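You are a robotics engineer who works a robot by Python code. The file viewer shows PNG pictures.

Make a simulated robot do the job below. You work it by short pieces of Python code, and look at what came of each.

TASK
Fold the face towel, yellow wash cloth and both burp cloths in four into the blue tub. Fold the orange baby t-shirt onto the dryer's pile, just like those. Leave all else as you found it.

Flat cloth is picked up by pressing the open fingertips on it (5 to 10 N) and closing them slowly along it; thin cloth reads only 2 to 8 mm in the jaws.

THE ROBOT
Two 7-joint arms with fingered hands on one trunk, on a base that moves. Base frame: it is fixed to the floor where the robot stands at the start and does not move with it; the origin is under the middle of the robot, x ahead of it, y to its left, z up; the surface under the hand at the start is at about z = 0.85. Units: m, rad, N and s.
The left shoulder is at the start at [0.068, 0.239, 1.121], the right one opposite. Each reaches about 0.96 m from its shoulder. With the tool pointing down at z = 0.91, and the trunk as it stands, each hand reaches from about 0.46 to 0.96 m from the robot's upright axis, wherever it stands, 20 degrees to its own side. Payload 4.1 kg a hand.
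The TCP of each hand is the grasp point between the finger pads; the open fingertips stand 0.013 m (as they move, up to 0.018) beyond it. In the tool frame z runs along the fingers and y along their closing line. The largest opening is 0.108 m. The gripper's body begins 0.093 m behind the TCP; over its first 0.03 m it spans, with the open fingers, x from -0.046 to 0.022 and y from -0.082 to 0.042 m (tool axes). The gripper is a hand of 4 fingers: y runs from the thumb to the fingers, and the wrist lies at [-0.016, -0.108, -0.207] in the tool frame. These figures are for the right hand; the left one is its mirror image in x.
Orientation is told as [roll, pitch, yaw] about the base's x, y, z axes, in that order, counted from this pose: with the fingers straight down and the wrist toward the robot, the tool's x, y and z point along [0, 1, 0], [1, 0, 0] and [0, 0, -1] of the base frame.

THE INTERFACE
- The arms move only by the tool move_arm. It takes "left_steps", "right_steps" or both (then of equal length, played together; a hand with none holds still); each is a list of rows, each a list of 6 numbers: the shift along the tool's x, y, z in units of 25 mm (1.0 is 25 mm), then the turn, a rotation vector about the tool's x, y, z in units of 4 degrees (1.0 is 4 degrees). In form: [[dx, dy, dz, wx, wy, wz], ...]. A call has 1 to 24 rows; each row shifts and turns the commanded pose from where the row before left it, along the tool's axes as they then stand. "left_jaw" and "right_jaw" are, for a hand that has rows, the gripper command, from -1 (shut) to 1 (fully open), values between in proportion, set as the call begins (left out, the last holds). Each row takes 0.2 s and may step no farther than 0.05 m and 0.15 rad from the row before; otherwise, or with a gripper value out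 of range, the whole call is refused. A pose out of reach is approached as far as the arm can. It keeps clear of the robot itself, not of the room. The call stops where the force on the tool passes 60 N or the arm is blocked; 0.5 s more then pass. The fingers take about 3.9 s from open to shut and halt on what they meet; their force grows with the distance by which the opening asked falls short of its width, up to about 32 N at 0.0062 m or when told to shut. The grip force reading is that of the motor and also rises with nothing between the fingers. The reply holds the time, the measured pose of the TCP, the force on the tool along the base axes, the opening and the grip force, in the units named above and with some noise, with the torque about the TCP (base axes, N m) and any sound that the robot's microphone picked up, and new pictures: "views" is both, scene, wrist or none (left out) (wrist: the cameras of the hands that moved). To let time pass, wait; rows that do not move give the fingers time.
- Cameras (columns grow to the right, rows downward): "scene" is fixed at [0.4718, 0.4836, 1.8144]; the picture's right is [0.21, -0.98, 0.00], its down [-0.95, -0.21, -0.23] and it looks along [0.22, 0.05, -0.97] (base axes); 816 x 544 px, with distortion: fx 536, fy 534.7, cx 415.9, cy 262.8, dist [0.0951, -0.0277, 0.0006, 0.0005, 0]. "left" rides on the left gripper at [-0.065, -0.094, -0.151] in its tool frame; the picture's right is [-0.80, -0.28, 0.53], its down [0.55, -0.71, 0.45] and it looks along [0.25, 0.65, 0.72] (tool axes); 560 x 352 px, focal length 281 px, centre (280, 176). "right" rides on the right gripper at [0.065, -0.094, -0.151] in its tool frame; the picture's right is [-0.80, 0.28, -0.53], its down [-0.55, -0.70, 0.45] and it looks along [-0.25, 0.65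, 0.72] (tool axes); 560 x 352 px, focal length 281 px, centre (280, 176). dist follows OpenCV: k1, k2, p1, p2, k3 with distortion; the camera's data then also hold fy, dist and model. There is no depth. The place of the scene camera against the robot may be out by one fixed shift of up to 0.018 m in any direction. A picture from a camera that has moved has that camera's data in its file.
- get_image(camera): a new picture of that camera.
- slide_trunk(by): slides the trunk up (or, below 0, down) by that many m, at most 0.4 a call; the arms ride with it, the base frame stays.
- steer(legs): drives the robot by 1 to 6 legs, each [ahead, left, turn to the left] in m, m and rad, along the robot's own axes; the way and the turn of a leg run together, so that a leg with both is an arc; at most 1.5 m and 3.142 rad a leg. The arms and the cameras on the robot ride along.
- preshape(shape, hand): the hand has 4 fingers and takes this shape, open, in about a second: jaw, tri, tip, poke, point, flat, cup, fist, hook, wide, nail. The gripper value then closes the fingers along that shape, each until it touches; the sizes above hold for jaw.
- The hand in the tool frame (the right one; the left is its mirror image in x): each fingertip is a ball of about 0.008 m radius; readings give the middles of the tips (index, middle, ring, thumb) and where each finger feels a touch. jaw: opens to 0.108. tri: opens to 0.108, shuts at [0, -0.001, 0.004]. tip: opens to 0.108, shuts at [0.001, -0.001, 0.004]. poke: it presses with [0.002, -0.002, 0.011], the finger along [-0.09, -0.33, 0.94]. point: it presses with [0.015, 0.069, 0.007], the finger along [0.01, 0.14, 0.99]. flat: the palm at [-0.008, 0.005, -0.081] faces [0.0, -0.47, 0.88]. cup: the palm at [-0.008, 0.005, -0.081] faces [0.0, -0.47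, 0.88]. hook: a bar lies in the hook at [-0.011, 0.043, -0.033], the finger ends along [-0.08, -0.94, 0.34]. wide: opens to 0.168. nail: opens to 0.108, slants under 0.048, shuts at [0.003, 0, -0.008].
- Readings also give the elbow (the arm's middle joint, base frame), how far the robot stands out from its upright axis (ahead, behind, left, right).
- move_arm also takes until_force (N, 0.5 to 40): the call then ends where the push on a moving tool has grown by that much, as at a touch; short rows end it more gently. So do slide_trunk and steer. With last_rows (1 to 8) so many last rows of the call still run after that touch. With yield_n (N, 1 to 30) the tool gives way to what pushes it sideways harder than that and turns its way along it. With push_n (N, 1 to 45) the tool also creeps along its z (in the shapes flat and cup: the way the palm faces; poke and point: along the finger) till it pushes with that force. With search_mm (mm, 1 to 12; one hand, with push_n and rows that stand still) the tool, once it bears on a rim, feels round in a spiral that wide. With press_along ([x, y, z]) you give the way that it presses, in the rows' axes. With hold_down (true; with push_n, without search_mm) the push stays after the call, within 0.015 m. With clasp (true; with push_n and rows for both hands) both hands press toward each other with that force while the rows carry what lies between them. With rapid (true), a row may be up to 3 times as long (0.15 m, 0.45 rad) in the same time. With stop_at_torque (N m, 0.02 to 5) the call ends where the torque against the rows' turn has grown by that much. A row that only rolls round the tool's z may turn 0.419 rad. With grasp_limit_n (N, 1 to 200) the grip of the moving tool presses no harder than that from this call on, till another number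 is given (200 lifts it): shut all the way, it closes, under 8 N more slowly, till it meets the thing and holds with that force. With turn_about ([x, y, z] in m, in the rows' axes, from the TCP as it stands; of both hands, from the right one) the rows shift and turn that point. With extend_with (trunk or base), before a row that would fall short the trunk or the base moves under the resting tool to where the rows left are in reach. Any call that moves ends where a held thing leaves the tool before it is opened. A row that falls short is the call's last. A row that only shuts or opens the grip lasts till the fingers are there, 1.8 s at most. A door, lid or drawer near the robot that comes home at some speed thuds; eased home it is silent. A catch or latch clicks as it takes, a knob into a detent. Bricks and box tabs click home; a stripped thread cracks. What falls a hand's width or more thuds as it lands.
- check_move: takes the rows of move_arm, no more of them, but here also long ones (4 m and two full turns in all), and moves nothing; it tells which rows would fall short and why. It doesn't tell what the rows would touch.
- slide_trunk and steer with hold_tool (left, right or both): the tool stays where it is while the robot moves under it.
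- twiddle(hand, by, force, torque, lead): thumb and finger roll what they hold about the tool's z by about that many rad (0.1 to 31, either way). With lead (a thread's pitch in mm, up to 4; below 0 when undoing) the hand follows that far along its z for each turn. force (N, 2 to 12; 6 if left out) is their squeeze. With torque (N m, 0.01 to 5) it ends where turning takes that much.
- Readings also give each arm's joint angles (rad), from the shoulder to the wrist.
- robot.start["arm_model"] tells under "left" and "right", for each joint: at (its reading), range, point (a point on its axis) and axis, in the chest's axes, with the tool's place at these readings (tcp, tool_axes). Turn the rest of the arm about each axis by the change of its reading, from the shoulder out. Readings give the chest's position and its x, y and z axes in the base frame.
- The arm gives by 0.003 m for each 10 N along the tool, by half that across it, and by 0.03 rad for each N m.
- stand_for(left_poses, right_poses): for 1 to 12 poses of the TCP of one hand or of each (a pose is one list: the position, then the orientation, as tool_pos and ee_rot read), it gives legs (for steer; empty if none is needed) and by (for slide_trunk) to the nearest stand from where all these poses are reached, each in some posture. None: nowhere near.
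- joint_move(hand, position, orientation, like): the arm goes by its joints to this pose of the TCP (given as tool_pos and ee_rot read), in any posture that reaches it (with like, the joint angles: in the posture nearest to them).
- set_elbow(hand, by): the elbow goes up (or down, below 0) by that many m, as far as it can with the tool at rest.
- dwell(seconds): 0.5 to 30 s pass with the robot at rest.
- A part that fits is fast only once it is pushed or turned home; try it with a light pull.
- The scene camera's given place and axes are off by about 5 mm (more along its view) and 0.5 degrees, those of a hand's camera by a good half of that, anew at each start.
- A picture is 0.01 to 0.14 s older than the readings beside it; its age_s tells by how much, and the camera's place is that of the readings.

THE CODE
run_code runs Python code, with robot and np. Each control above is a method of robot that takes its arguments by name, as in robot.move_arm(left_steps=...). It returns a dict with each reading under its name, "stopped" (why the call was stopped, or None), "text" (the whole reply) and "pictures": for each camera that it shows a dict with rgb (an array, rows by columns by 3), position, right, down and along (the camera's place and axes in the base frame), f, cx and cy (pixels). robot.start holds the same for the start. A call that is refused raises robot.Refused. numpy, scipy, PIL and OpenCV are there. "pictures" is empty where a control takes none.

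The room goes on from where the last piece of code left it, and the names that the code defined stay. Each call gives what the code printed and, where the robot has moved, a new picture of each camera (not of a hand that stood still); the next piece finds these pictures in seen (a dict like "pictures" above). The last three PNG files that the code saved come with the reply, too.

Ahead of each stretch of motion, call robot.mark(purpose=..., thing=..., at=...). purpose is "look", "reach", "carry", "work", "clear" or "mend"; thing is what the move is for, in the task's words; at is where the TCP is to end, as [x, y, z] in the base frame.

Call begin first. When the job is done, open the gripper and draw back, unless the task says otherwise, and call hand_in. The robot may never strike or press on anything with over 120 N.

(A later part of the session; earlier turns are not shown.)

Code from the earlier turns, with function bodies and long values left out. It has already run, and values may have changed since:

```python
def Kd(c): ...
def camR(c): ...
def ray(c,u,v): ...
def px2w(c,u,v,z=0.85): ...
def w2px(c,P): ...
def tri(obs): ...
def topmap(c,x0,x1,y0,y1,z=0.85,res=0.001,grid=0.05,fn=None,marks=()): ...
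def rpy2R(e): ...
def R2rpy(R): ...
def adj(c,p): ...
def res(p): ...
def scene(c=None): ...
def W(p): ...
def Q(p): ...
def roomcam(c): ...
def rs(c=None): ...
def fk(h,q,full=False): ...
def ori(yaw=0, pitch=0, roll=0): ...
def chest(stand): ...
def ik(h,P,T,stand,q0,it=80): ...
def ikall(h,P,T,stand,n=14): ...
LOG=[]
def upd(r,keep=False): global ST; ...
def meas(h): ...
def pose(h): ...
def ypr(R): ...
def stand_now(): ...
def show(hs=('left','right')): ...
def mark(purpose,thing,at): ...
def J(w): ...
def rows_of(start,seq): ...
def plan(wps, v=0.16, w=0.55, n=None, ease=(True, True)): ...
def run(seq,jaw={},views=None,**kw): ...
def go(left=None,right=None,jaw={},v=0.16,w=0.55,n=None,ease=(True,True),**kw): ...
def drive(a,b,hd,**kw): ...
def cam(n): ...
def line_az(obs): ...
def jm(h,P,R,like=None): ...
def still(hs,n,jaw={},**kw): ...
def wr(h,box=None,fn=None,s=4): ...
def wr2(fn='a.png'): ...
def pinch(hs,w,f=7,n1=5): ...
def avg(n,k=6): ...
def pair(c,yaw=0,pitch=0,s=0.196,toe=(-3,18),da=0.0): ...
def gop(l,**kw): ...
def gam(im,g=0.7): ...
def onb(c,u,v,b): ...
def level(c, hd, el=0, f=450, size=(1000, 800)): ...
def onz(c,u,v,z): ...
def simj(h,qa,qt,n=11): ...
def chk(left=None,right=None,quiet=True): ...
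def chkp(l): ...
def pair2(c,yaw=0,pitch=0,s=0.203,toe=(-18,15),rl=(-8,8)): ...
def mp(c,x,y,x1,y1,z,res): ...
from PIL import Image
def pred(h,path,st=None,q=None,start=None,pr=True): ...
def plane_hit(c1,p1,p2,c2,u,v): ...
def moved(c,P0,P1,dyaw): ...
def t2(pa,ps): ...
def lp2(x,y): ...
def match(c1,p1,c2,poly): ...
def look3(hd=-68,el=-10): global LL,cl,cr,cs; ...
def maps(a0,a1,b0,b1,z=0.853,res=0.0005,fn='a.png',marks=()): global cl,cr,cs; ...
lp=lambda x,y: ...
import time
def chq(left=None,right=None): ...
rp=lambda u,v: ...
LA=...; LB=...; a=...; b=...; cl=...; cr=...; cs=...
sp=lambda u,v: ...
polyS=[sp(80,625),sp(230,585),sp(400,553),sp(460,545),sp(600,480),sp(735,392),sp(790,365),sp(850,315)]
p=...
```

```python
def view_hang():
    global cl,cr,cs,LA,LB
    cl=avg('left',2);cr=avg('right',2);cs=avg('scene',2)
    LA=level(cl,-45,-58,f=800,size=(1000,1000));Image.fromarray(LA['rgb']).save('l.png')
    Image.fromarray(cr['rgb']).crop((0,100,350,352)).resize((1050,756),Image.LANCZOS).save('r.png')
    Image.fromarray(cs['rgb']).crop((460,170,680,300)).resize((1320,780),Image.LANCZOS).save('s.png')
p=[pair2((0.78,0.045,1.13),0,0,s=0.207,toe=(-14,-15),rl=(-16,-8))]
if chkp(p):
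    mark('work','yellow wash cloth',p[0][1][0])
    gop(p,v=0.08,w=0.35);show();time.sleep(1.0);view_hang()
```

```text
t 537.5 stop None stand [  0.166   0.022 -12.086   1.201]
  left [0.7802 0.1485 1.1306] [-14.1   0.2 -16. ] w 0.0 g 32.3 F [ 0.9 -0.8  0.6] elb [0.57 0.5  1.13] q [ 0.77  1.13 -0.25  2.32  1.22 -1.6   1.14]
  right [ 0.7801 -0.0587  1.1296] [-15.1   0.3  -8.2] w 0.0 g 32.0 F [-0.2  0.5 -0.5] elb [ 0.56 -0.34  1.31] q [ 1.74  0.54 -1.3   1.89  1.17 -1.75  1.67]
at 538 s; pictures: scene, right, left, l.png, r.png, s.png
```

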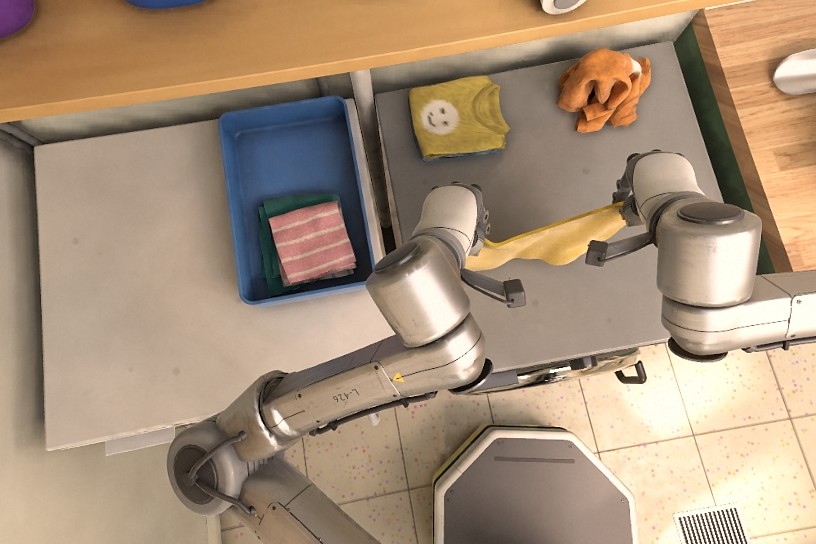

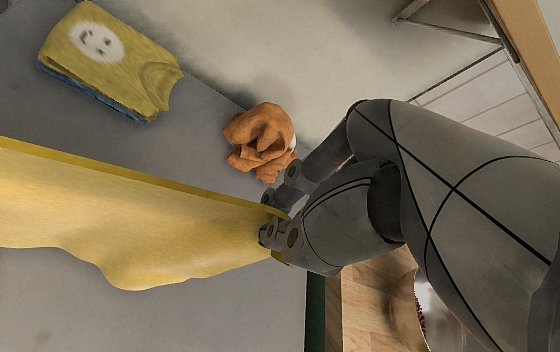

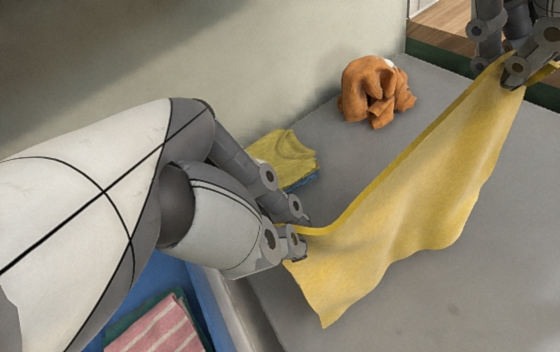

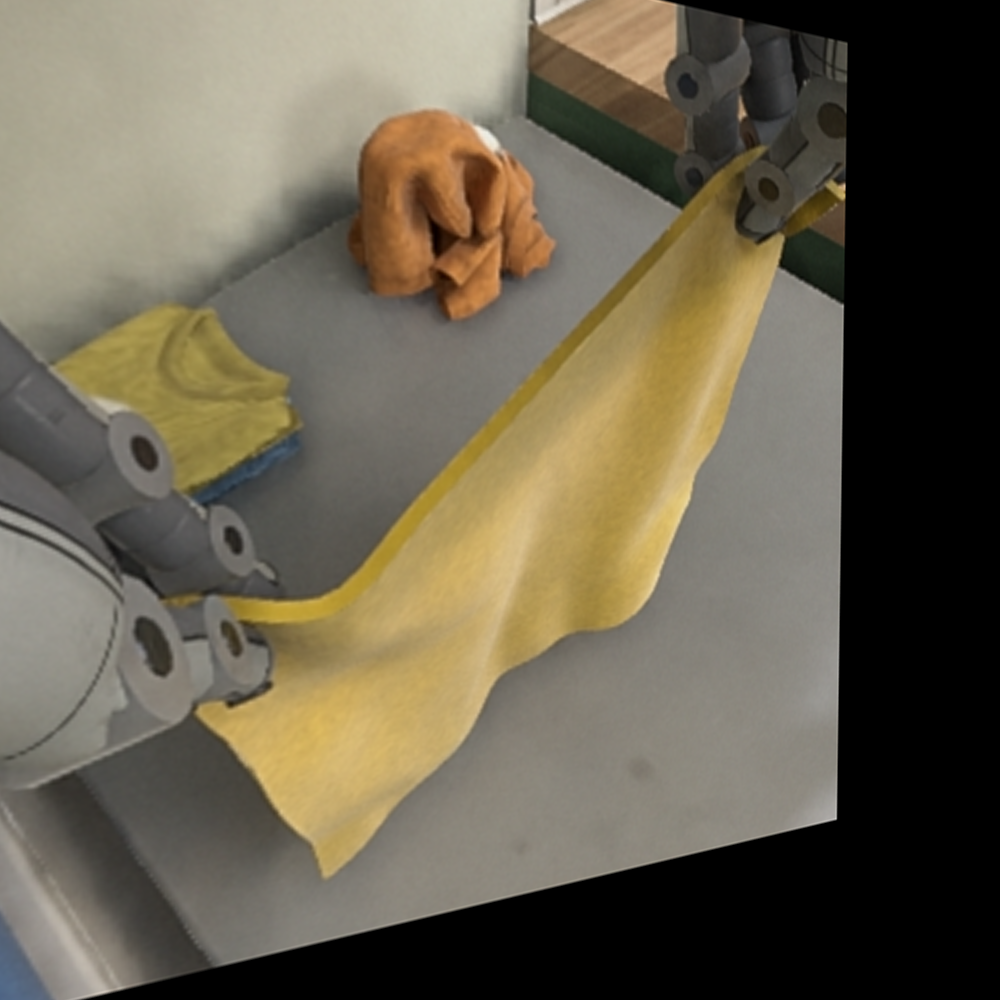

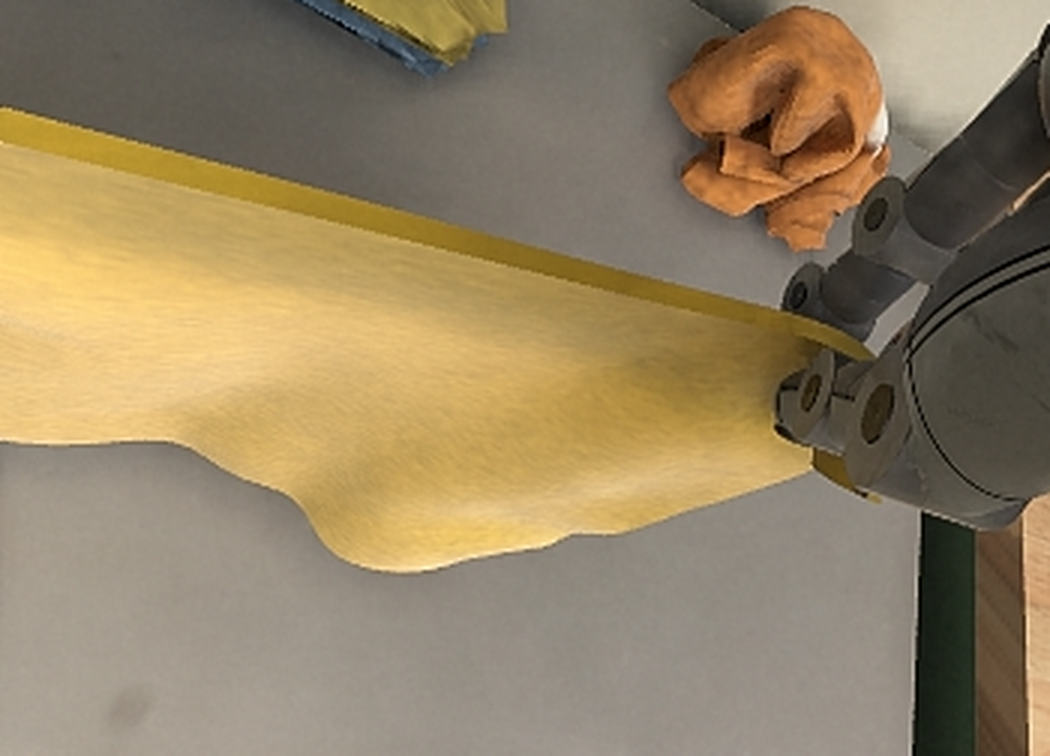

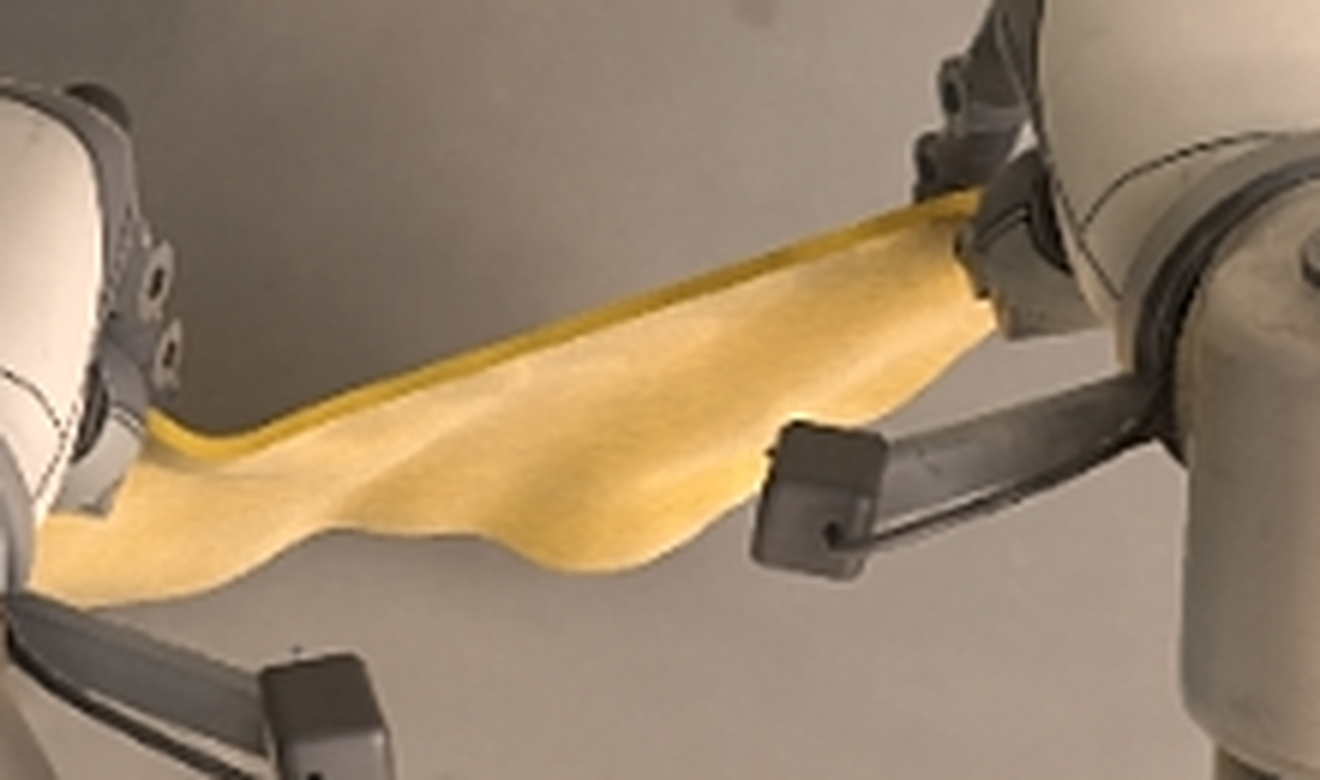

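```python
K=dict(s=0.206,toe=(-14,-8),rl=(-16,-6))
p=[pair2((0.78,0.045,1.103),0,0,s=0.207,toe=(-14,-15),rl=(-16,-8)),pair2((0.805,0.07,1.097),0,0,**K),pair2((0.845,0.078,1.085),0,6,**K),pair2((0.89,0.075,1.05),0,10,**K),pair2((0.925,0.072,1.005),0,10,**K)]
pred('right',[x[1] for x in p]);pred('left',[x[0] for x in p])
if chkp(p):
    mark('work','yellow wash cloth',p[-1][1][0])
    gop(p,v=0.08,w=0.35);show();maps(0.72,1.0,-0.085,0.235)
```

```text
right [ 1.7   0.54 -1.33  1.91  1.13 -1.73  1.68] 0.0 elb [ 0.57 -0.34  1.29] wr [ 0.68 -0.02  1.31]
right [ 1.68  0.5  -1.33  1.83  1.08 -1.61  1.56] 0.0002 elb [ 0.57 -0.33  1.28] wr [ 0.7  -0.01  1.3 ]
right [ 1.67  0.46 -1.39  1.74  0.94 -1.53  1.57] 0.0001 elb [ 0.58 -0.32  1.27] wr [ 0.72 -0.    1.28]
right [ 1.62  0.41 -1.45  1.61  0.81 -1.42  1.56] 0.0002 elb [ 0.59 -0.31  1.24] wr [ 0.75 -0.01  1.24]
right [ 1.57  0.34 -1.5   1.44  0.76 -1.3   1.52] 0.0 elb [ 0.59 -0.29  1.22] wr [ 0.78 -0.01  1.19]
left [ 0.71  1.1  -0.28  2.33  1.16 -1.57  1.14] 0.0001 elb [0.56 0.5  1.11] wr [0.69 0.25 1.3 ]
left [ 0.68  1.12 -0.25  2.25  1.17 -1.52  1.04] 0.0001 elb [0.56 0.51 1.11] wr [0.72 0.27 1.29]
left [ 0.64  1.09 -0.28  2.18  1.04 -1.42  0.95] 0.0001 elb [0.55 0.51 1.09] wr [0.74 0.28 1.27]
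left [ 0.63  1.02 -0.34  2.07  0.9  -1.29  0.86] 0.0002 elb [0.56 0.49 1.06] wr [0.77 0.27 1.23]
left [ 0.62  0.95 -0.4   1.93  0.84 -1.2   0.79] 0.0002 elb [0.56 0.47 1.04] wr [0.8  0.27 1.18]
t 541.9 stop None stand [  0.166   0.022 -12.086   1.201]
  left [0.925  0.1755 1.0048] [-14.4   9.6 -13.6] w 0.0 g 32.2 F [ 0.4 -0.7  1.8] elb [0.56 0.47 1.05] q [ 0.62  0.96 -0.39  1.93  0.85 -1.2   0.78]
  right [ 0.9244 -0.0308  1.005 ] [-8.1  9.8 -4.6] w 0.0 g 32.1 F [-1.9  0.6  1. ] elb [ 0.58 -0.29  1.22] q [ 1.56  0.34 -1.48  1.44  0.75 -1.32  1.52]
at 542 s; pictures: scene, right, left, a.png
```

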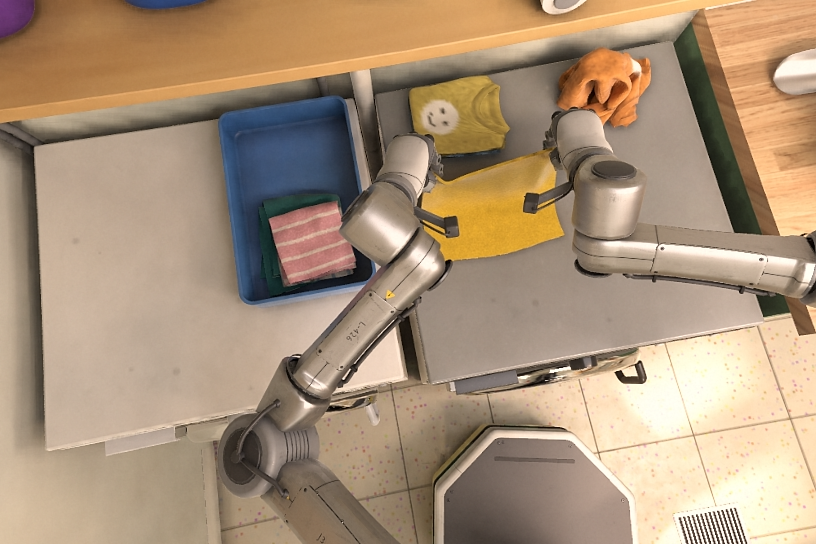

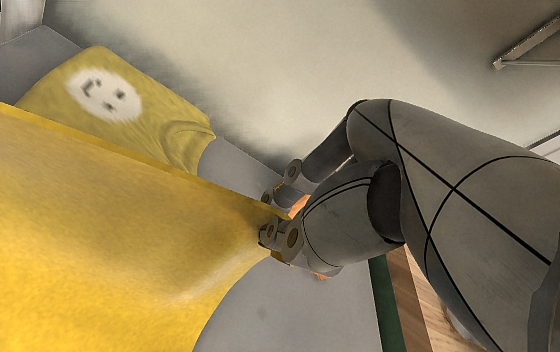

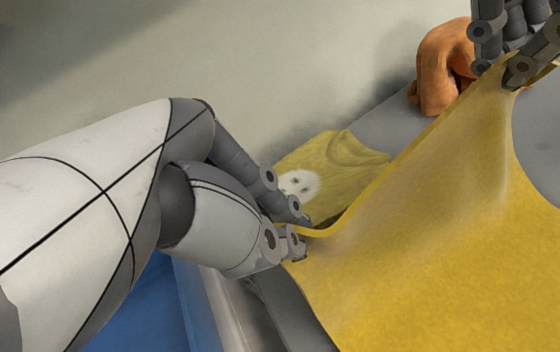

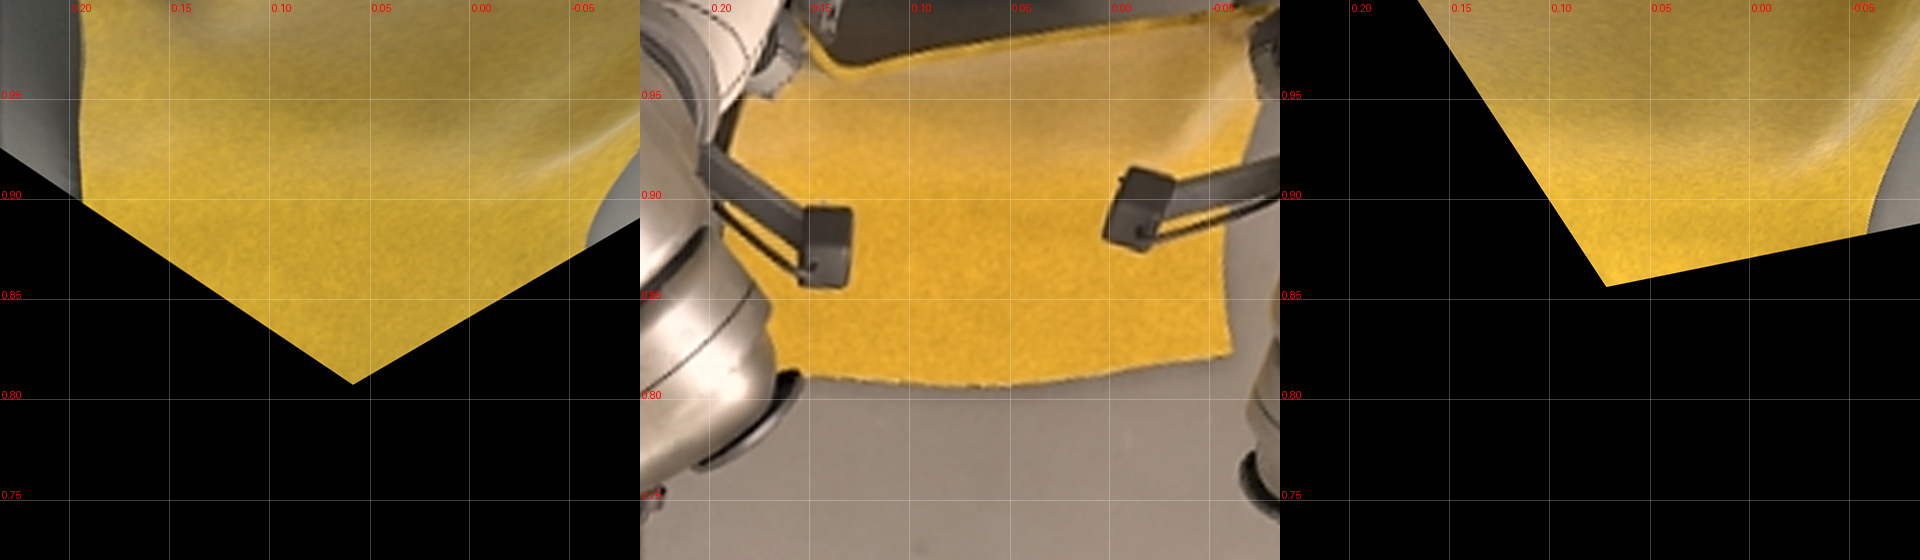

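```python
K2=dict(s=0.207,toe=(-14,2),rl=(-14,0))
p=[pair2((0.945,0.071,0.98),1,6,**K),pair2((0.925,0.070,0.966),2,12,**K2),pair2((0.878,0.069,0.927),2.5,24,**K2),pair2((0.834,0.069,0.874),2.5,30,**K2)]
if chkp(p):
    mark('work','yellow wash cloth',p[-1][1][0])
    gop(p,v=0.09,w=0.35);show();maps(0.72,1.0,-0.085,0.235);wr2('b.png')
```

```text
t 545.5 stop None stand [  0.166   0.022 -12.086   1.2  ]
  left [0.8297 0.1714 0.8749] [-13.1  29.1  -6.1] w 0.0 g 32.0 F [0.5 1.3 3.6] elb [0.4  0.46 0.91] q [ 0.09  0.72 -0.42  2.12 -0.03 -0.86  0.89]
  right [ 0.8386 -0.0336  0.8741] [ 4.5 30.1 -0.8] w 0.0 g 31.5 F [-1.8  0.1 -1.4] elb [ 0.53 -0.38  1.07] q [ 1.15  0.45 -1.63  1.72 -0.13 -1.21  1.81]
at 546 s; pictures: scene, right, left, a.png, b.png
```

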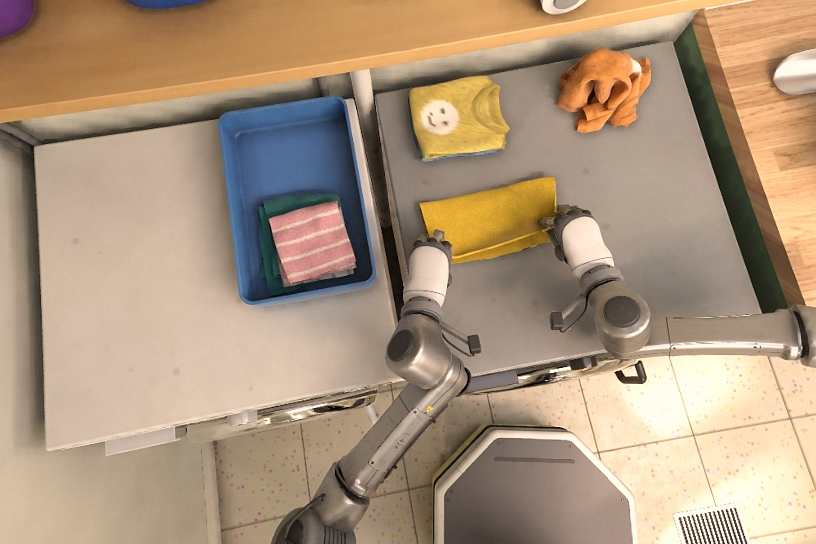

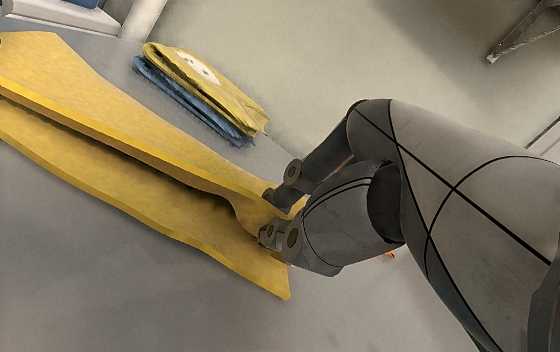

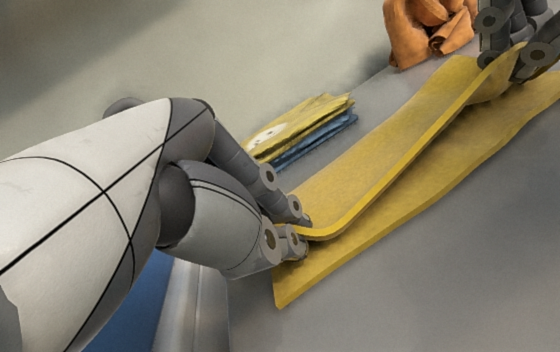

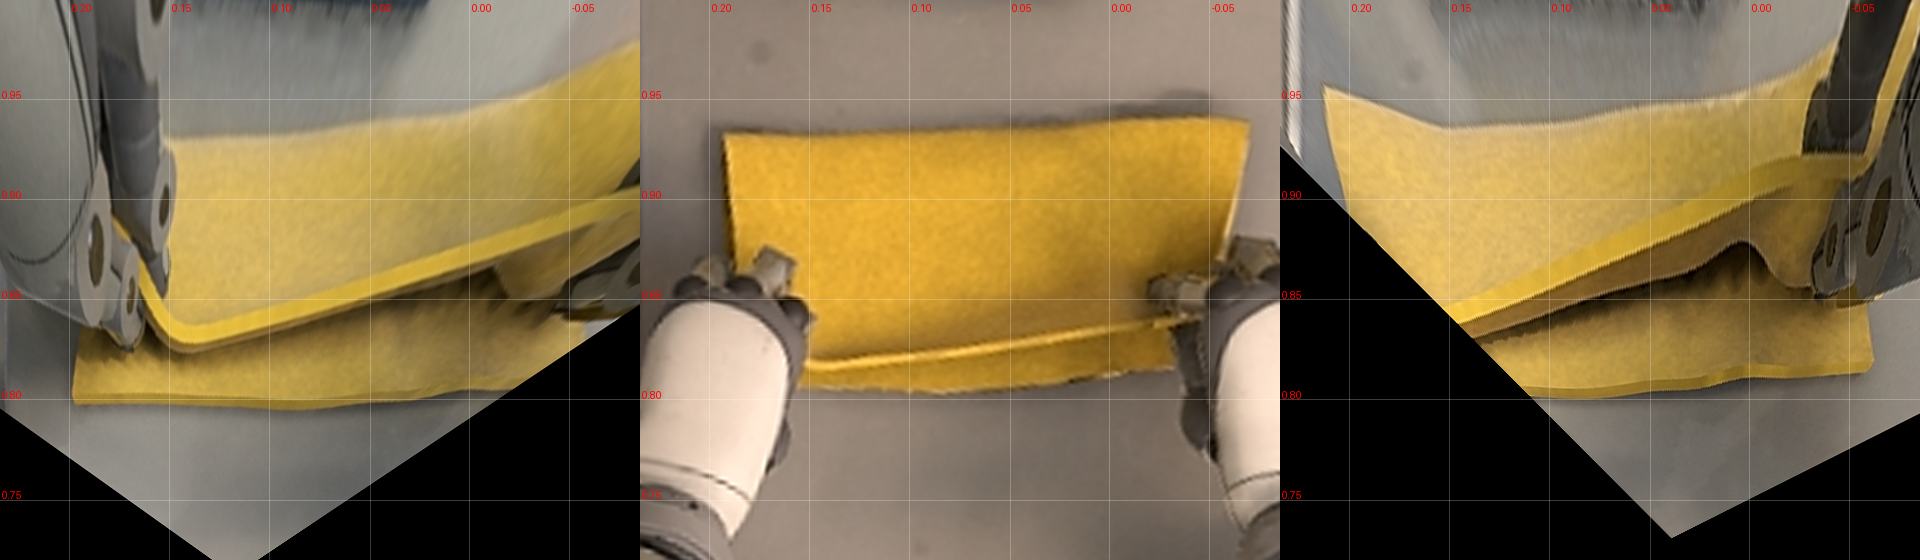

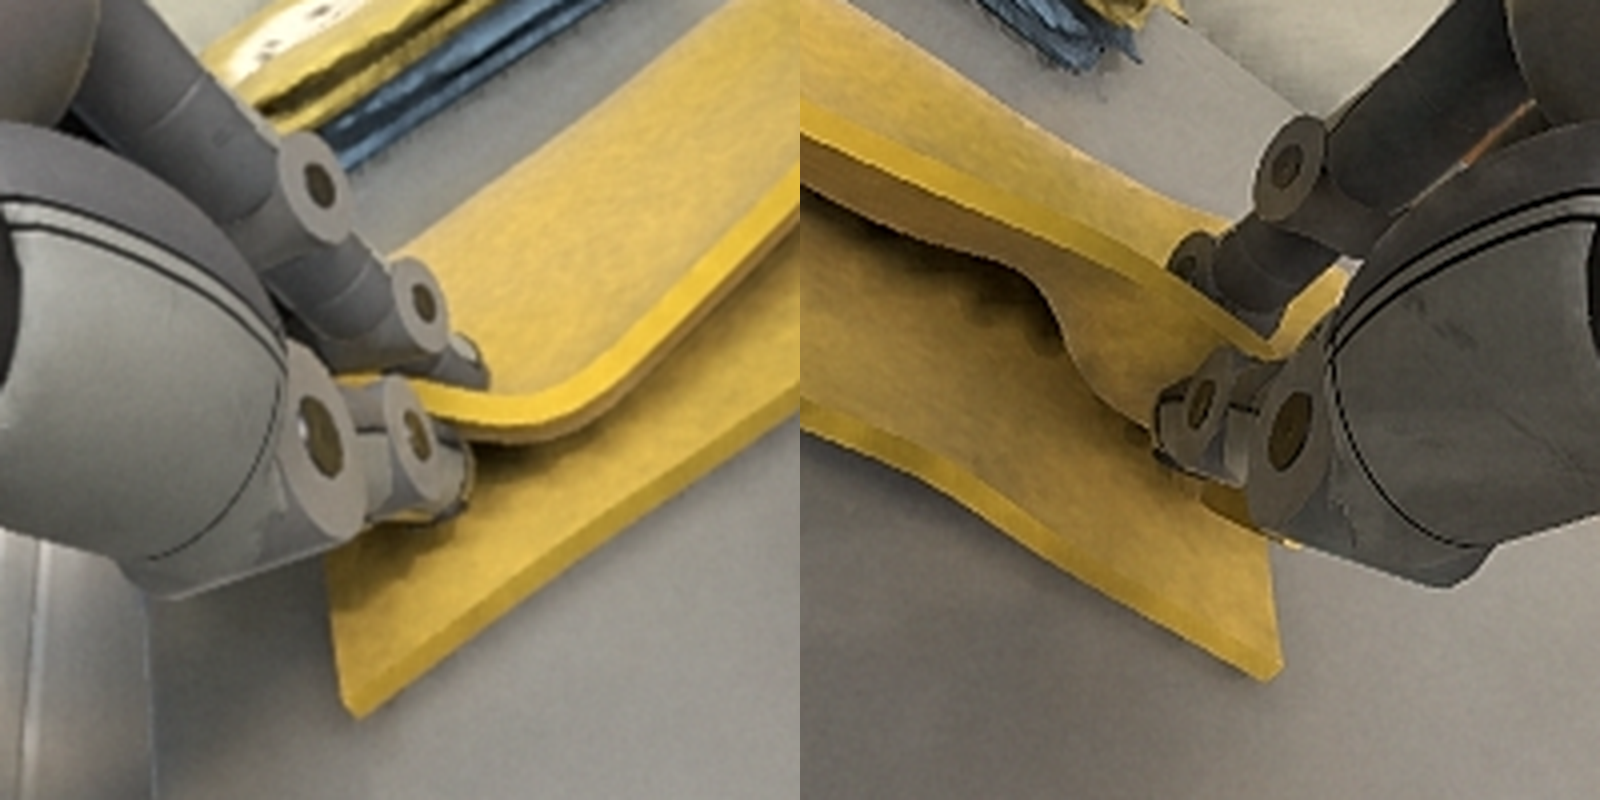

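```python
p0=[pair2((0.826,0.069,0.874),3,30,**K2)]
gop(p0,n=2)
p=[pair2((0.815,0.069,0.875),3,30,**K2),pair2((0.797,0.069,0.881),3,30,**K2),pair2((0.775,0.069,0.906),3,28,**K2)]
if chkp(p):
    mark('clear','yellow wash cloth',p[-1][1][0])
    gop(p,jaw={'left':0.024,'right':0.024},n=9);show();maps(0.72,1.0,-0.085,0.235)
```

```text
t 548.8 stop None stand [  0.166   0.022 -12.086   1.201]
  left [0.7692 0.1727 0.9054] [-13.   27.1  -6.3] w 0.0261 g 0.1 F [0.  2.2 0.1] elb [0.37 0.48 0.92] q [ 0.02  0.77 -0.42  2.34 -0.02 -1.02  0.92]
  right [ 0.7812 -0.034   0.9061] [ 5.9 28.1 -1.6] w 0.0222 g 0.0 F [-1.2 -1.8 -0.5] elb [ 0.53 -0.39  1.09] q [ 1.17  0.51 -1.63  1.96 -0.08 -1.37  1.76]
at 549 s; pictures: scene, right, left, a.png
```

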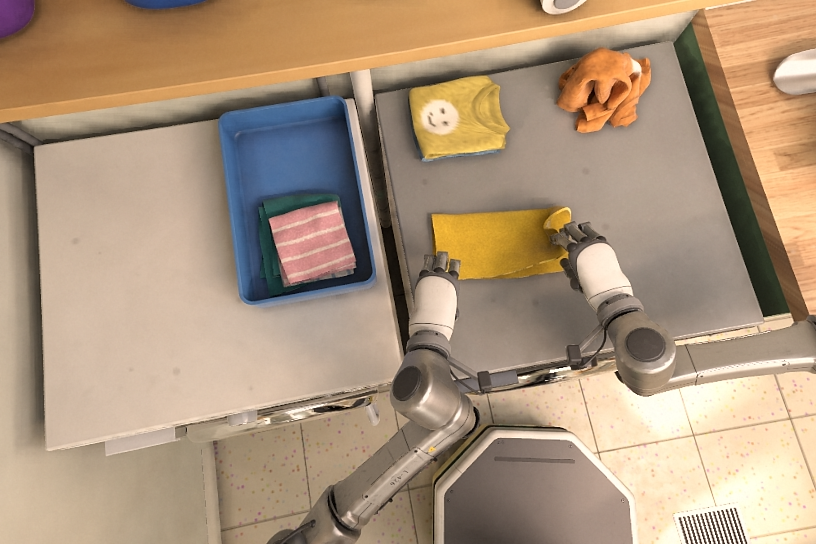

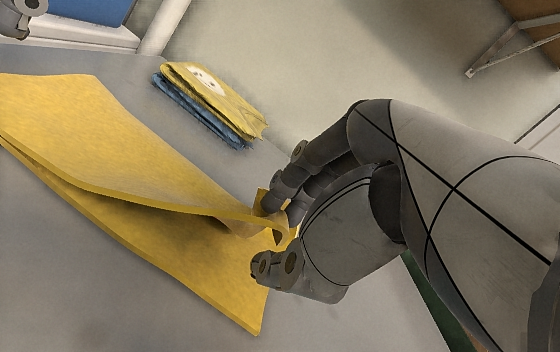

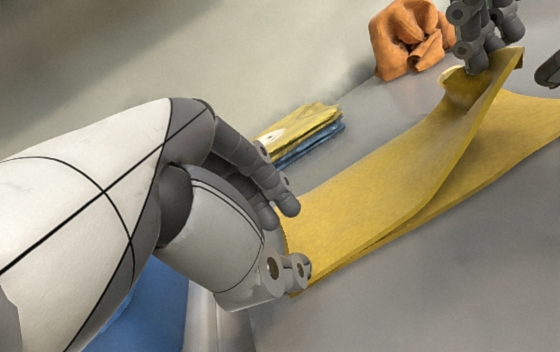

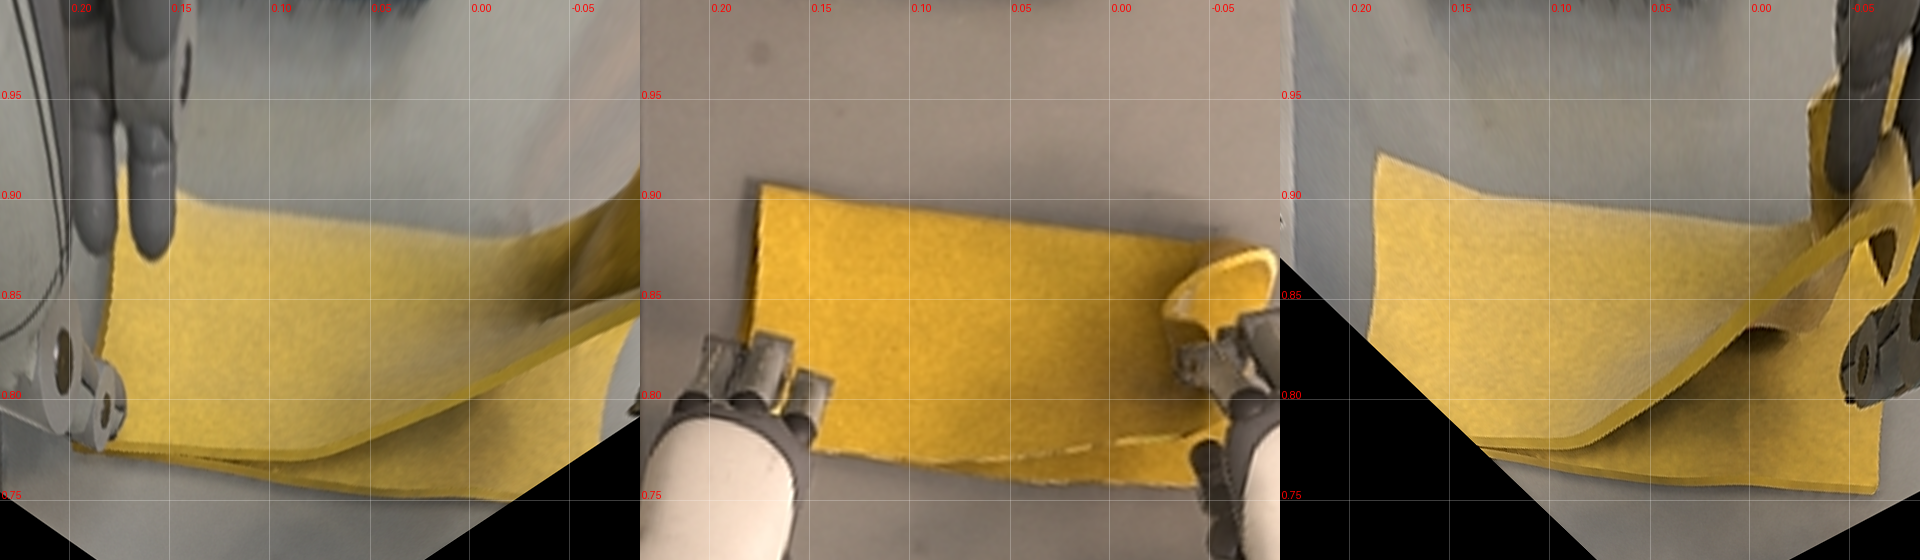

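```python
Image.fromarray(cr['rgb']).crop((190,140,350,300)).resize((1120,1120),Image.LANCZOS).save('r.png')
Image.fromarray(cl['rgb']).crop((410,0,560,140)).resize((1050,980),Image.LANCZOS).save('l.png')
Image.fromarray(cs['rgb']).crop((525,190,625,290)).resize((1000,1000),Image.LANCZOS).save('s.png')
print(LOG[-1])
```

```text
clock: 548.8
left_tool_pos: [0.6422, 0.4573, 0.9054]
left_ee_rot: [-0.11, -0.473, 0.171]
left_ft_force: [-0.8, 2.0, 0.1]
left_wrist_torque: [-0.18, -0.13, -0.09]
left_width: 0.0261
left_grip_force: 0.1
left_shape: jaw
left_fingertips: [[-0.0078, 0.0196, 0.0041], [0.0103, 0.0201, 0.0039], [0.0275, 0.0202, 0.0], [0.0014, -0.0208, 0.0034]]
left_joint angles: [0.016, 0.773, -0.417, 2.337, -0.017, -1.019, 0.923]
left_elbow: [0.157, 0.589, 0.919]
right_tool_pos: [0.7333, 0.2714, 0.9061]
right_ee_rot: [-0.028, -0.49, 0.501]
right_ft_force: [-0.4, -2.1, -0.5]
right_wrist_torque: [0.46, -0.06, 0.36]
right_width: 0.0222
right_grip_force: 0.0
right_shape: jaw
right_fingertips: [[0.0088, 0.0224, 0.0054], [-0.0092, 0.0211, 0.0052], [-0.0283, 0.0207, 0.0012], [-0.0011, -0.021, 0.003]]
right_joint angles: [1.173, 0.51, -1.632, 1.96, -0.077, -1.372, 1.761]
right_elbow: [0.639, -0.158, 1.086]
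left joints allow a turn about the tool's z of: [1.222, -1.571]
right joints allow a turn about the tool's z of: [1.222, -3.491]
trunk travel left (down, up): [-0.708, 0.232]
robot x, y, heading: [0.1449, 0.0845, 0.187]
stands out: [0.66, 0.29, 0.58, 0.39]
chest position: [0.1499, 0.0831, 1.2014]
chest axes: [[0.9828, 0.1844, -0.0033], [-0.1844, 0.9829, -0.0011], [0.003, 0.0017, 1.0]]
stops so far: 2
at 549 s; pictures: r.png, l.png, s.png
```

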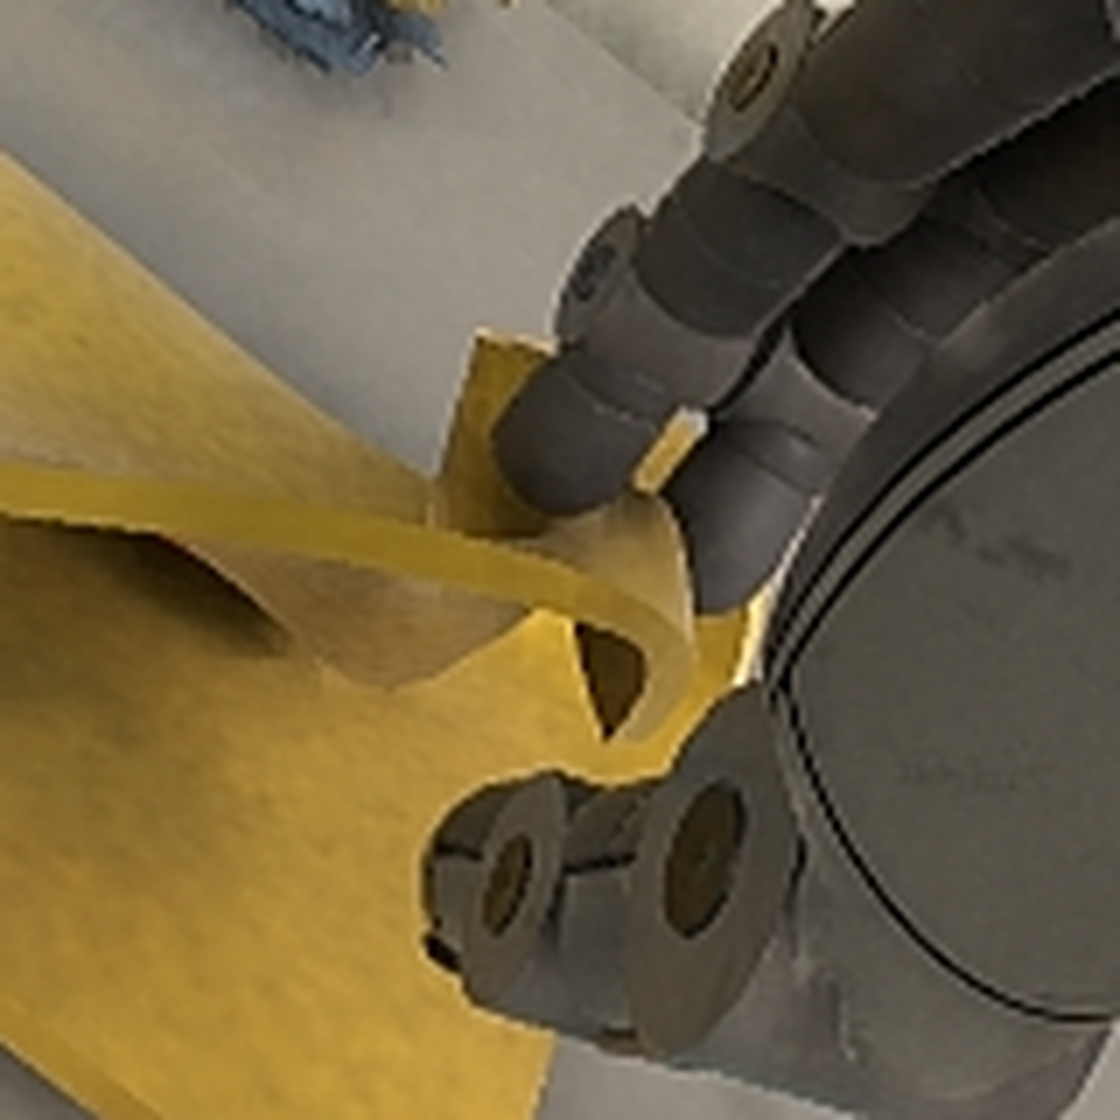

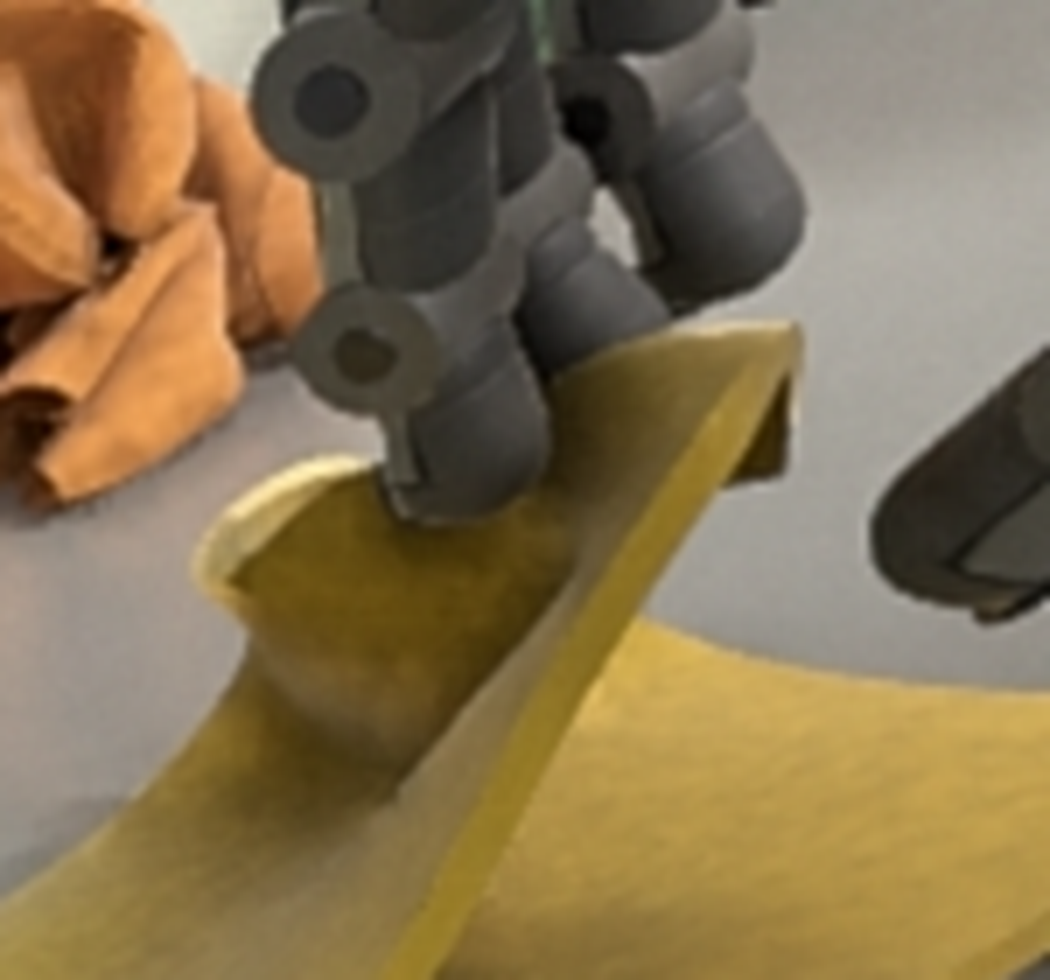

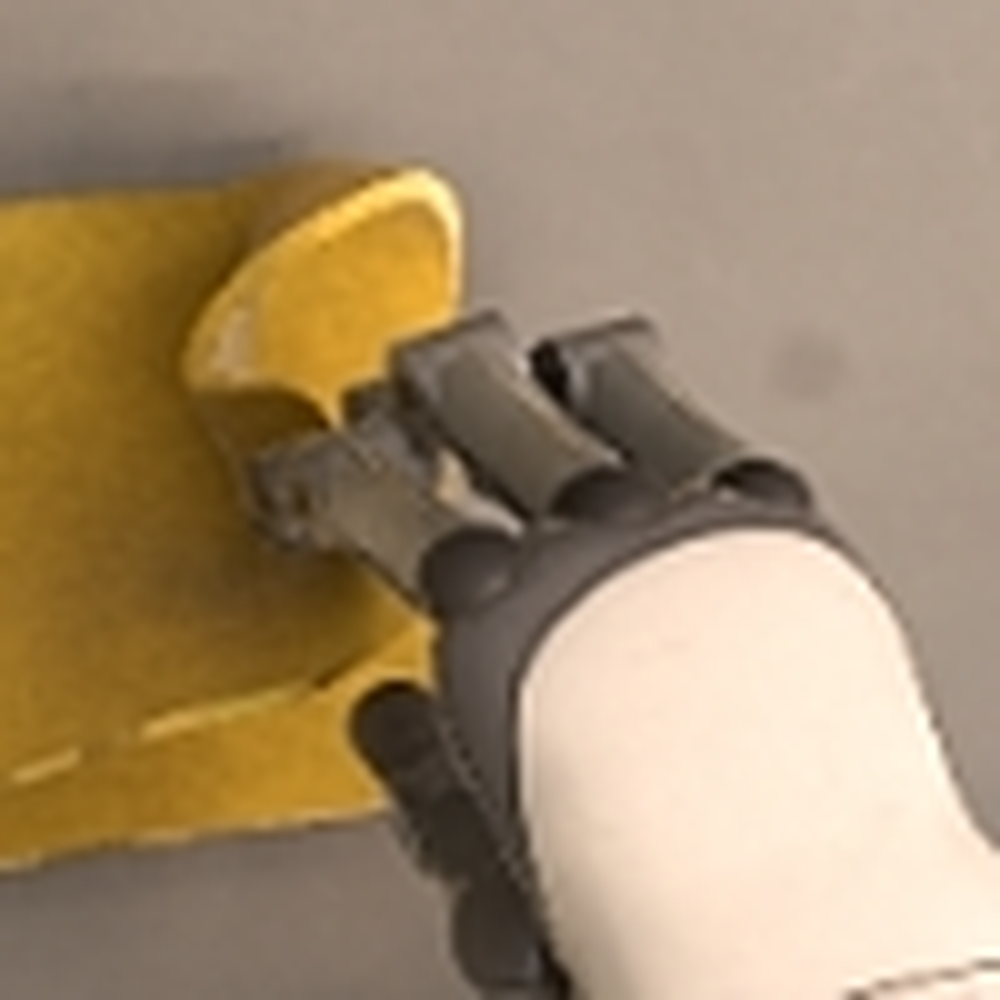

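```python
Ll=[((0.775,0.16,0.935),ori(-35,18,-5)),((0.80,0.10,0.93),ori(-80,4,-2)),((0.818,0.067,0.895),ori(-96,0,0))]
Rr=[((0.781,-0.04,0.898),ori(6,24,4)),((0.779,-0.048,0.888),ori(4,18,10)),((0.777,-0.055,0.882),ori(2,14,15))]
pred('left',Ll)
if chk(left=Ll,right=Rr):
    mark('mend','yellow wash cloth',(0.818,0.067,0.873))
    go(left=Ll,right=Rr,jaw={'left':0.064},v=0.12,w=0.55);show();maps(0.70,0.98,-0.105,0.235)
```

```text
left [ 0.23  1.11 -0.47  2.33  0.6  -0.87  0.72] 0.0001 elb [0.45 0.55 1.03] wr [0.66 0.28 1.1 ]
left [ 0.82  1.12 -0.81  1.98  1.59 -0.97 -0.29] 0.0001 elb [0.58 0.49 1.12] wr [0.8  0.22 1.13]
left [ 0.92  0.96 -0.88  1.78  1.67 -1.11 -0.62] 0.0 elb [0.62 0.43 1.1 ] wr [0.85 0.17 1.1 ]
t 552.3 stop None stand [  0.166   0.022 -12.086   1.201]
  left [0.8175 0.0667 0.8959] [-96.3   0.5  -0.2] w 0.0624 g 0.1 F [1.7 1.  0.6] elb [0.61 0.43 1.1 ] q [ 0.91  0.96 -0.86  1.78  1.67 -1.13 -0.64]
  right [ 0.7763 -0.0554  0.8817] [ 2.  13.8 15.1] w 0.0242 g 0.1 F [-1.5  0.6 -0.4] elb [ 0.5  -0.44  1.09] q [ 1.11  0.65 -1.53  1.98  0.16 -1.05  1.8 ]
at 552 s; pictures: scene, right, left
```

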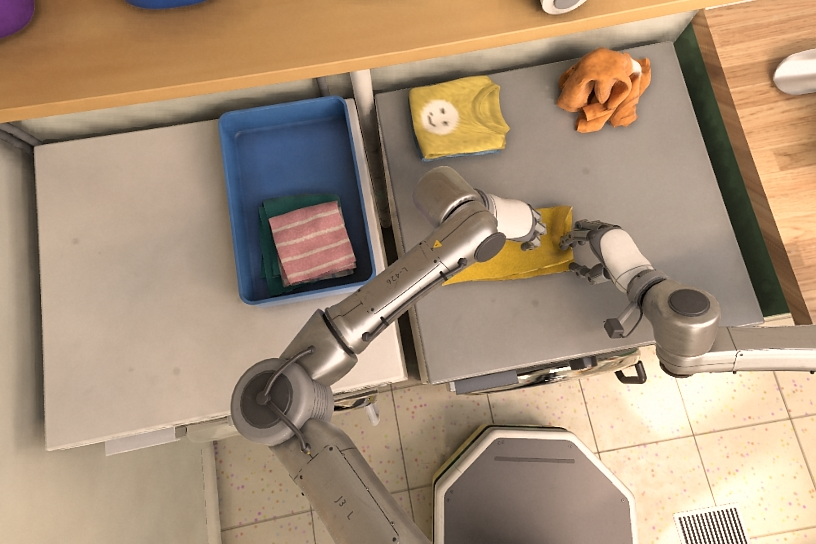

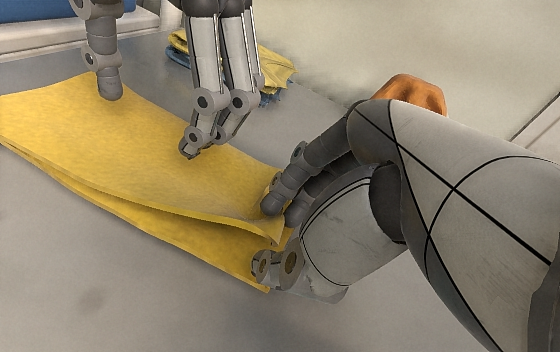

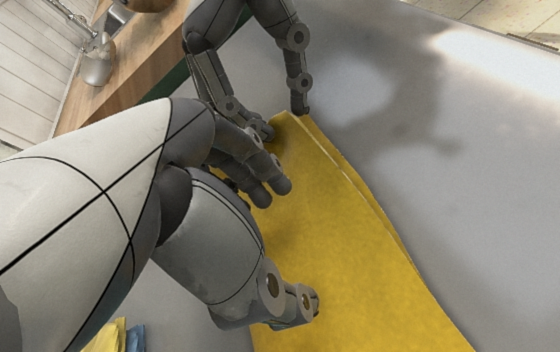

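```python
go(left=[((0.818,0.067,0.872),None)],v=0.05)
still(['left'],5,push_n=7,hold_down=True);show(['left'])
Rr=[((0.772,-0.075,0.885),ori(2,14,15)),((0.768,-0.10,0.90),ori(2,14,15)),((0.765,-0.15,0.95),ori(2,14,10))]
if chk(right=Rr):
    mark('clear','yellow wash cloth',Rr[-1][0])
    go(right=Rr,v=0.06,jaw={'right':0.04});show();maps(0.70,0.98,-0.105,0.235,z=0.855)
```

```text
t 554.8 stop None stand [  0.166   0.022 -12.086   1.201]
  left [0.8186 0.067  0.8676] [-96.2   0.6   0. ] w 0.064 g 0.0 F [0.5 2.4 7.3] elb [0.61 0.43 1.09] q [ 0.87  0.94 -0.87  1.75  1.64 -1.1  -0.67]
t 558.3 stop None stand [  0.166   0.022 -12.086   1.201]
  left [0.8185 0.0665 0.8677] [-96.1   0.3   0.1] w 0.0644 g 0.1 F [0.4 1.1 7.1] elb [0.61 0.43 1.09] q [ 0.87  0.94 -0.87  1.76  1.64 -1.1  -0.67]
  right [ 0.7642 -0.15    0.9502] [ 1.8 14.  10.4] w 0.0402 g 0.1 F [-1.2 -0.7 -0.8] elb [ 0.46 -0.51  1.16] q [ 1.22  0.92 -1.52  2.17  0.3  -1.05  1.73]
at 558 s; pictures: scene, right, left
```

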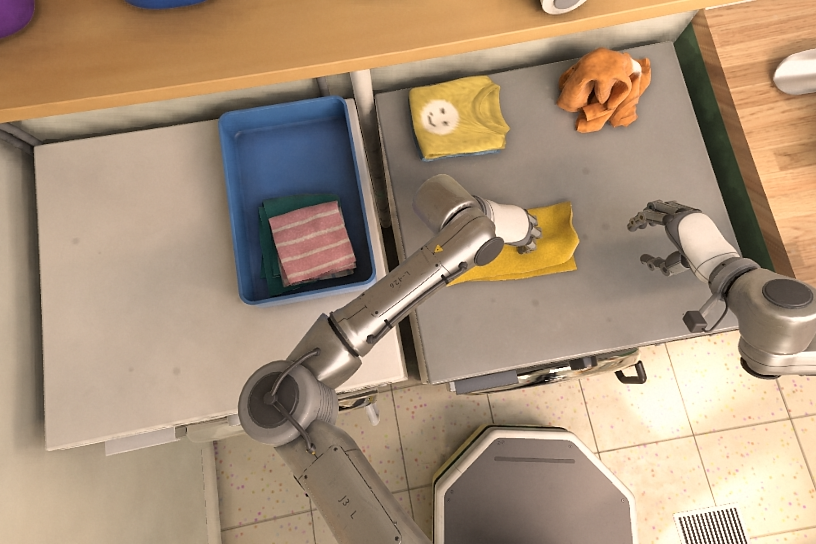

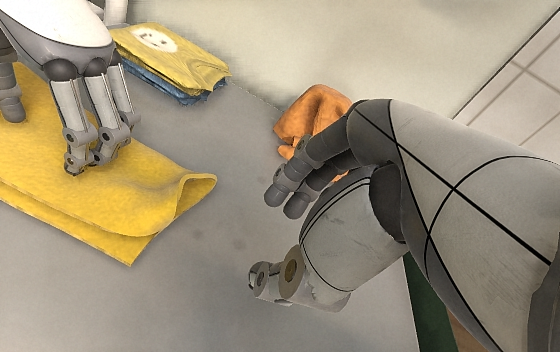

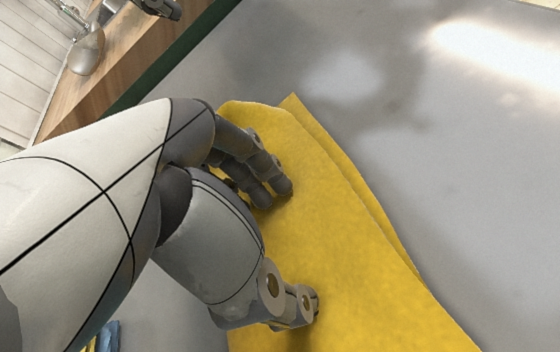

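```python
maps(0.70,0.98,-0.105,0.215,z=0.855,fn='m1.png')
Image.fromarray(cr['rgb']).crop((40,120,260,290)).resize((1100,850),Image.LANCZOS).save('r.png')
Image.fromarray(cl['rgb']).crop((200,70,400,240)).resize((1000,850),Image.LANCZOS).save('l.png')
```

```text
at 558 s; pictures: m1.png, r.png, l.png
```

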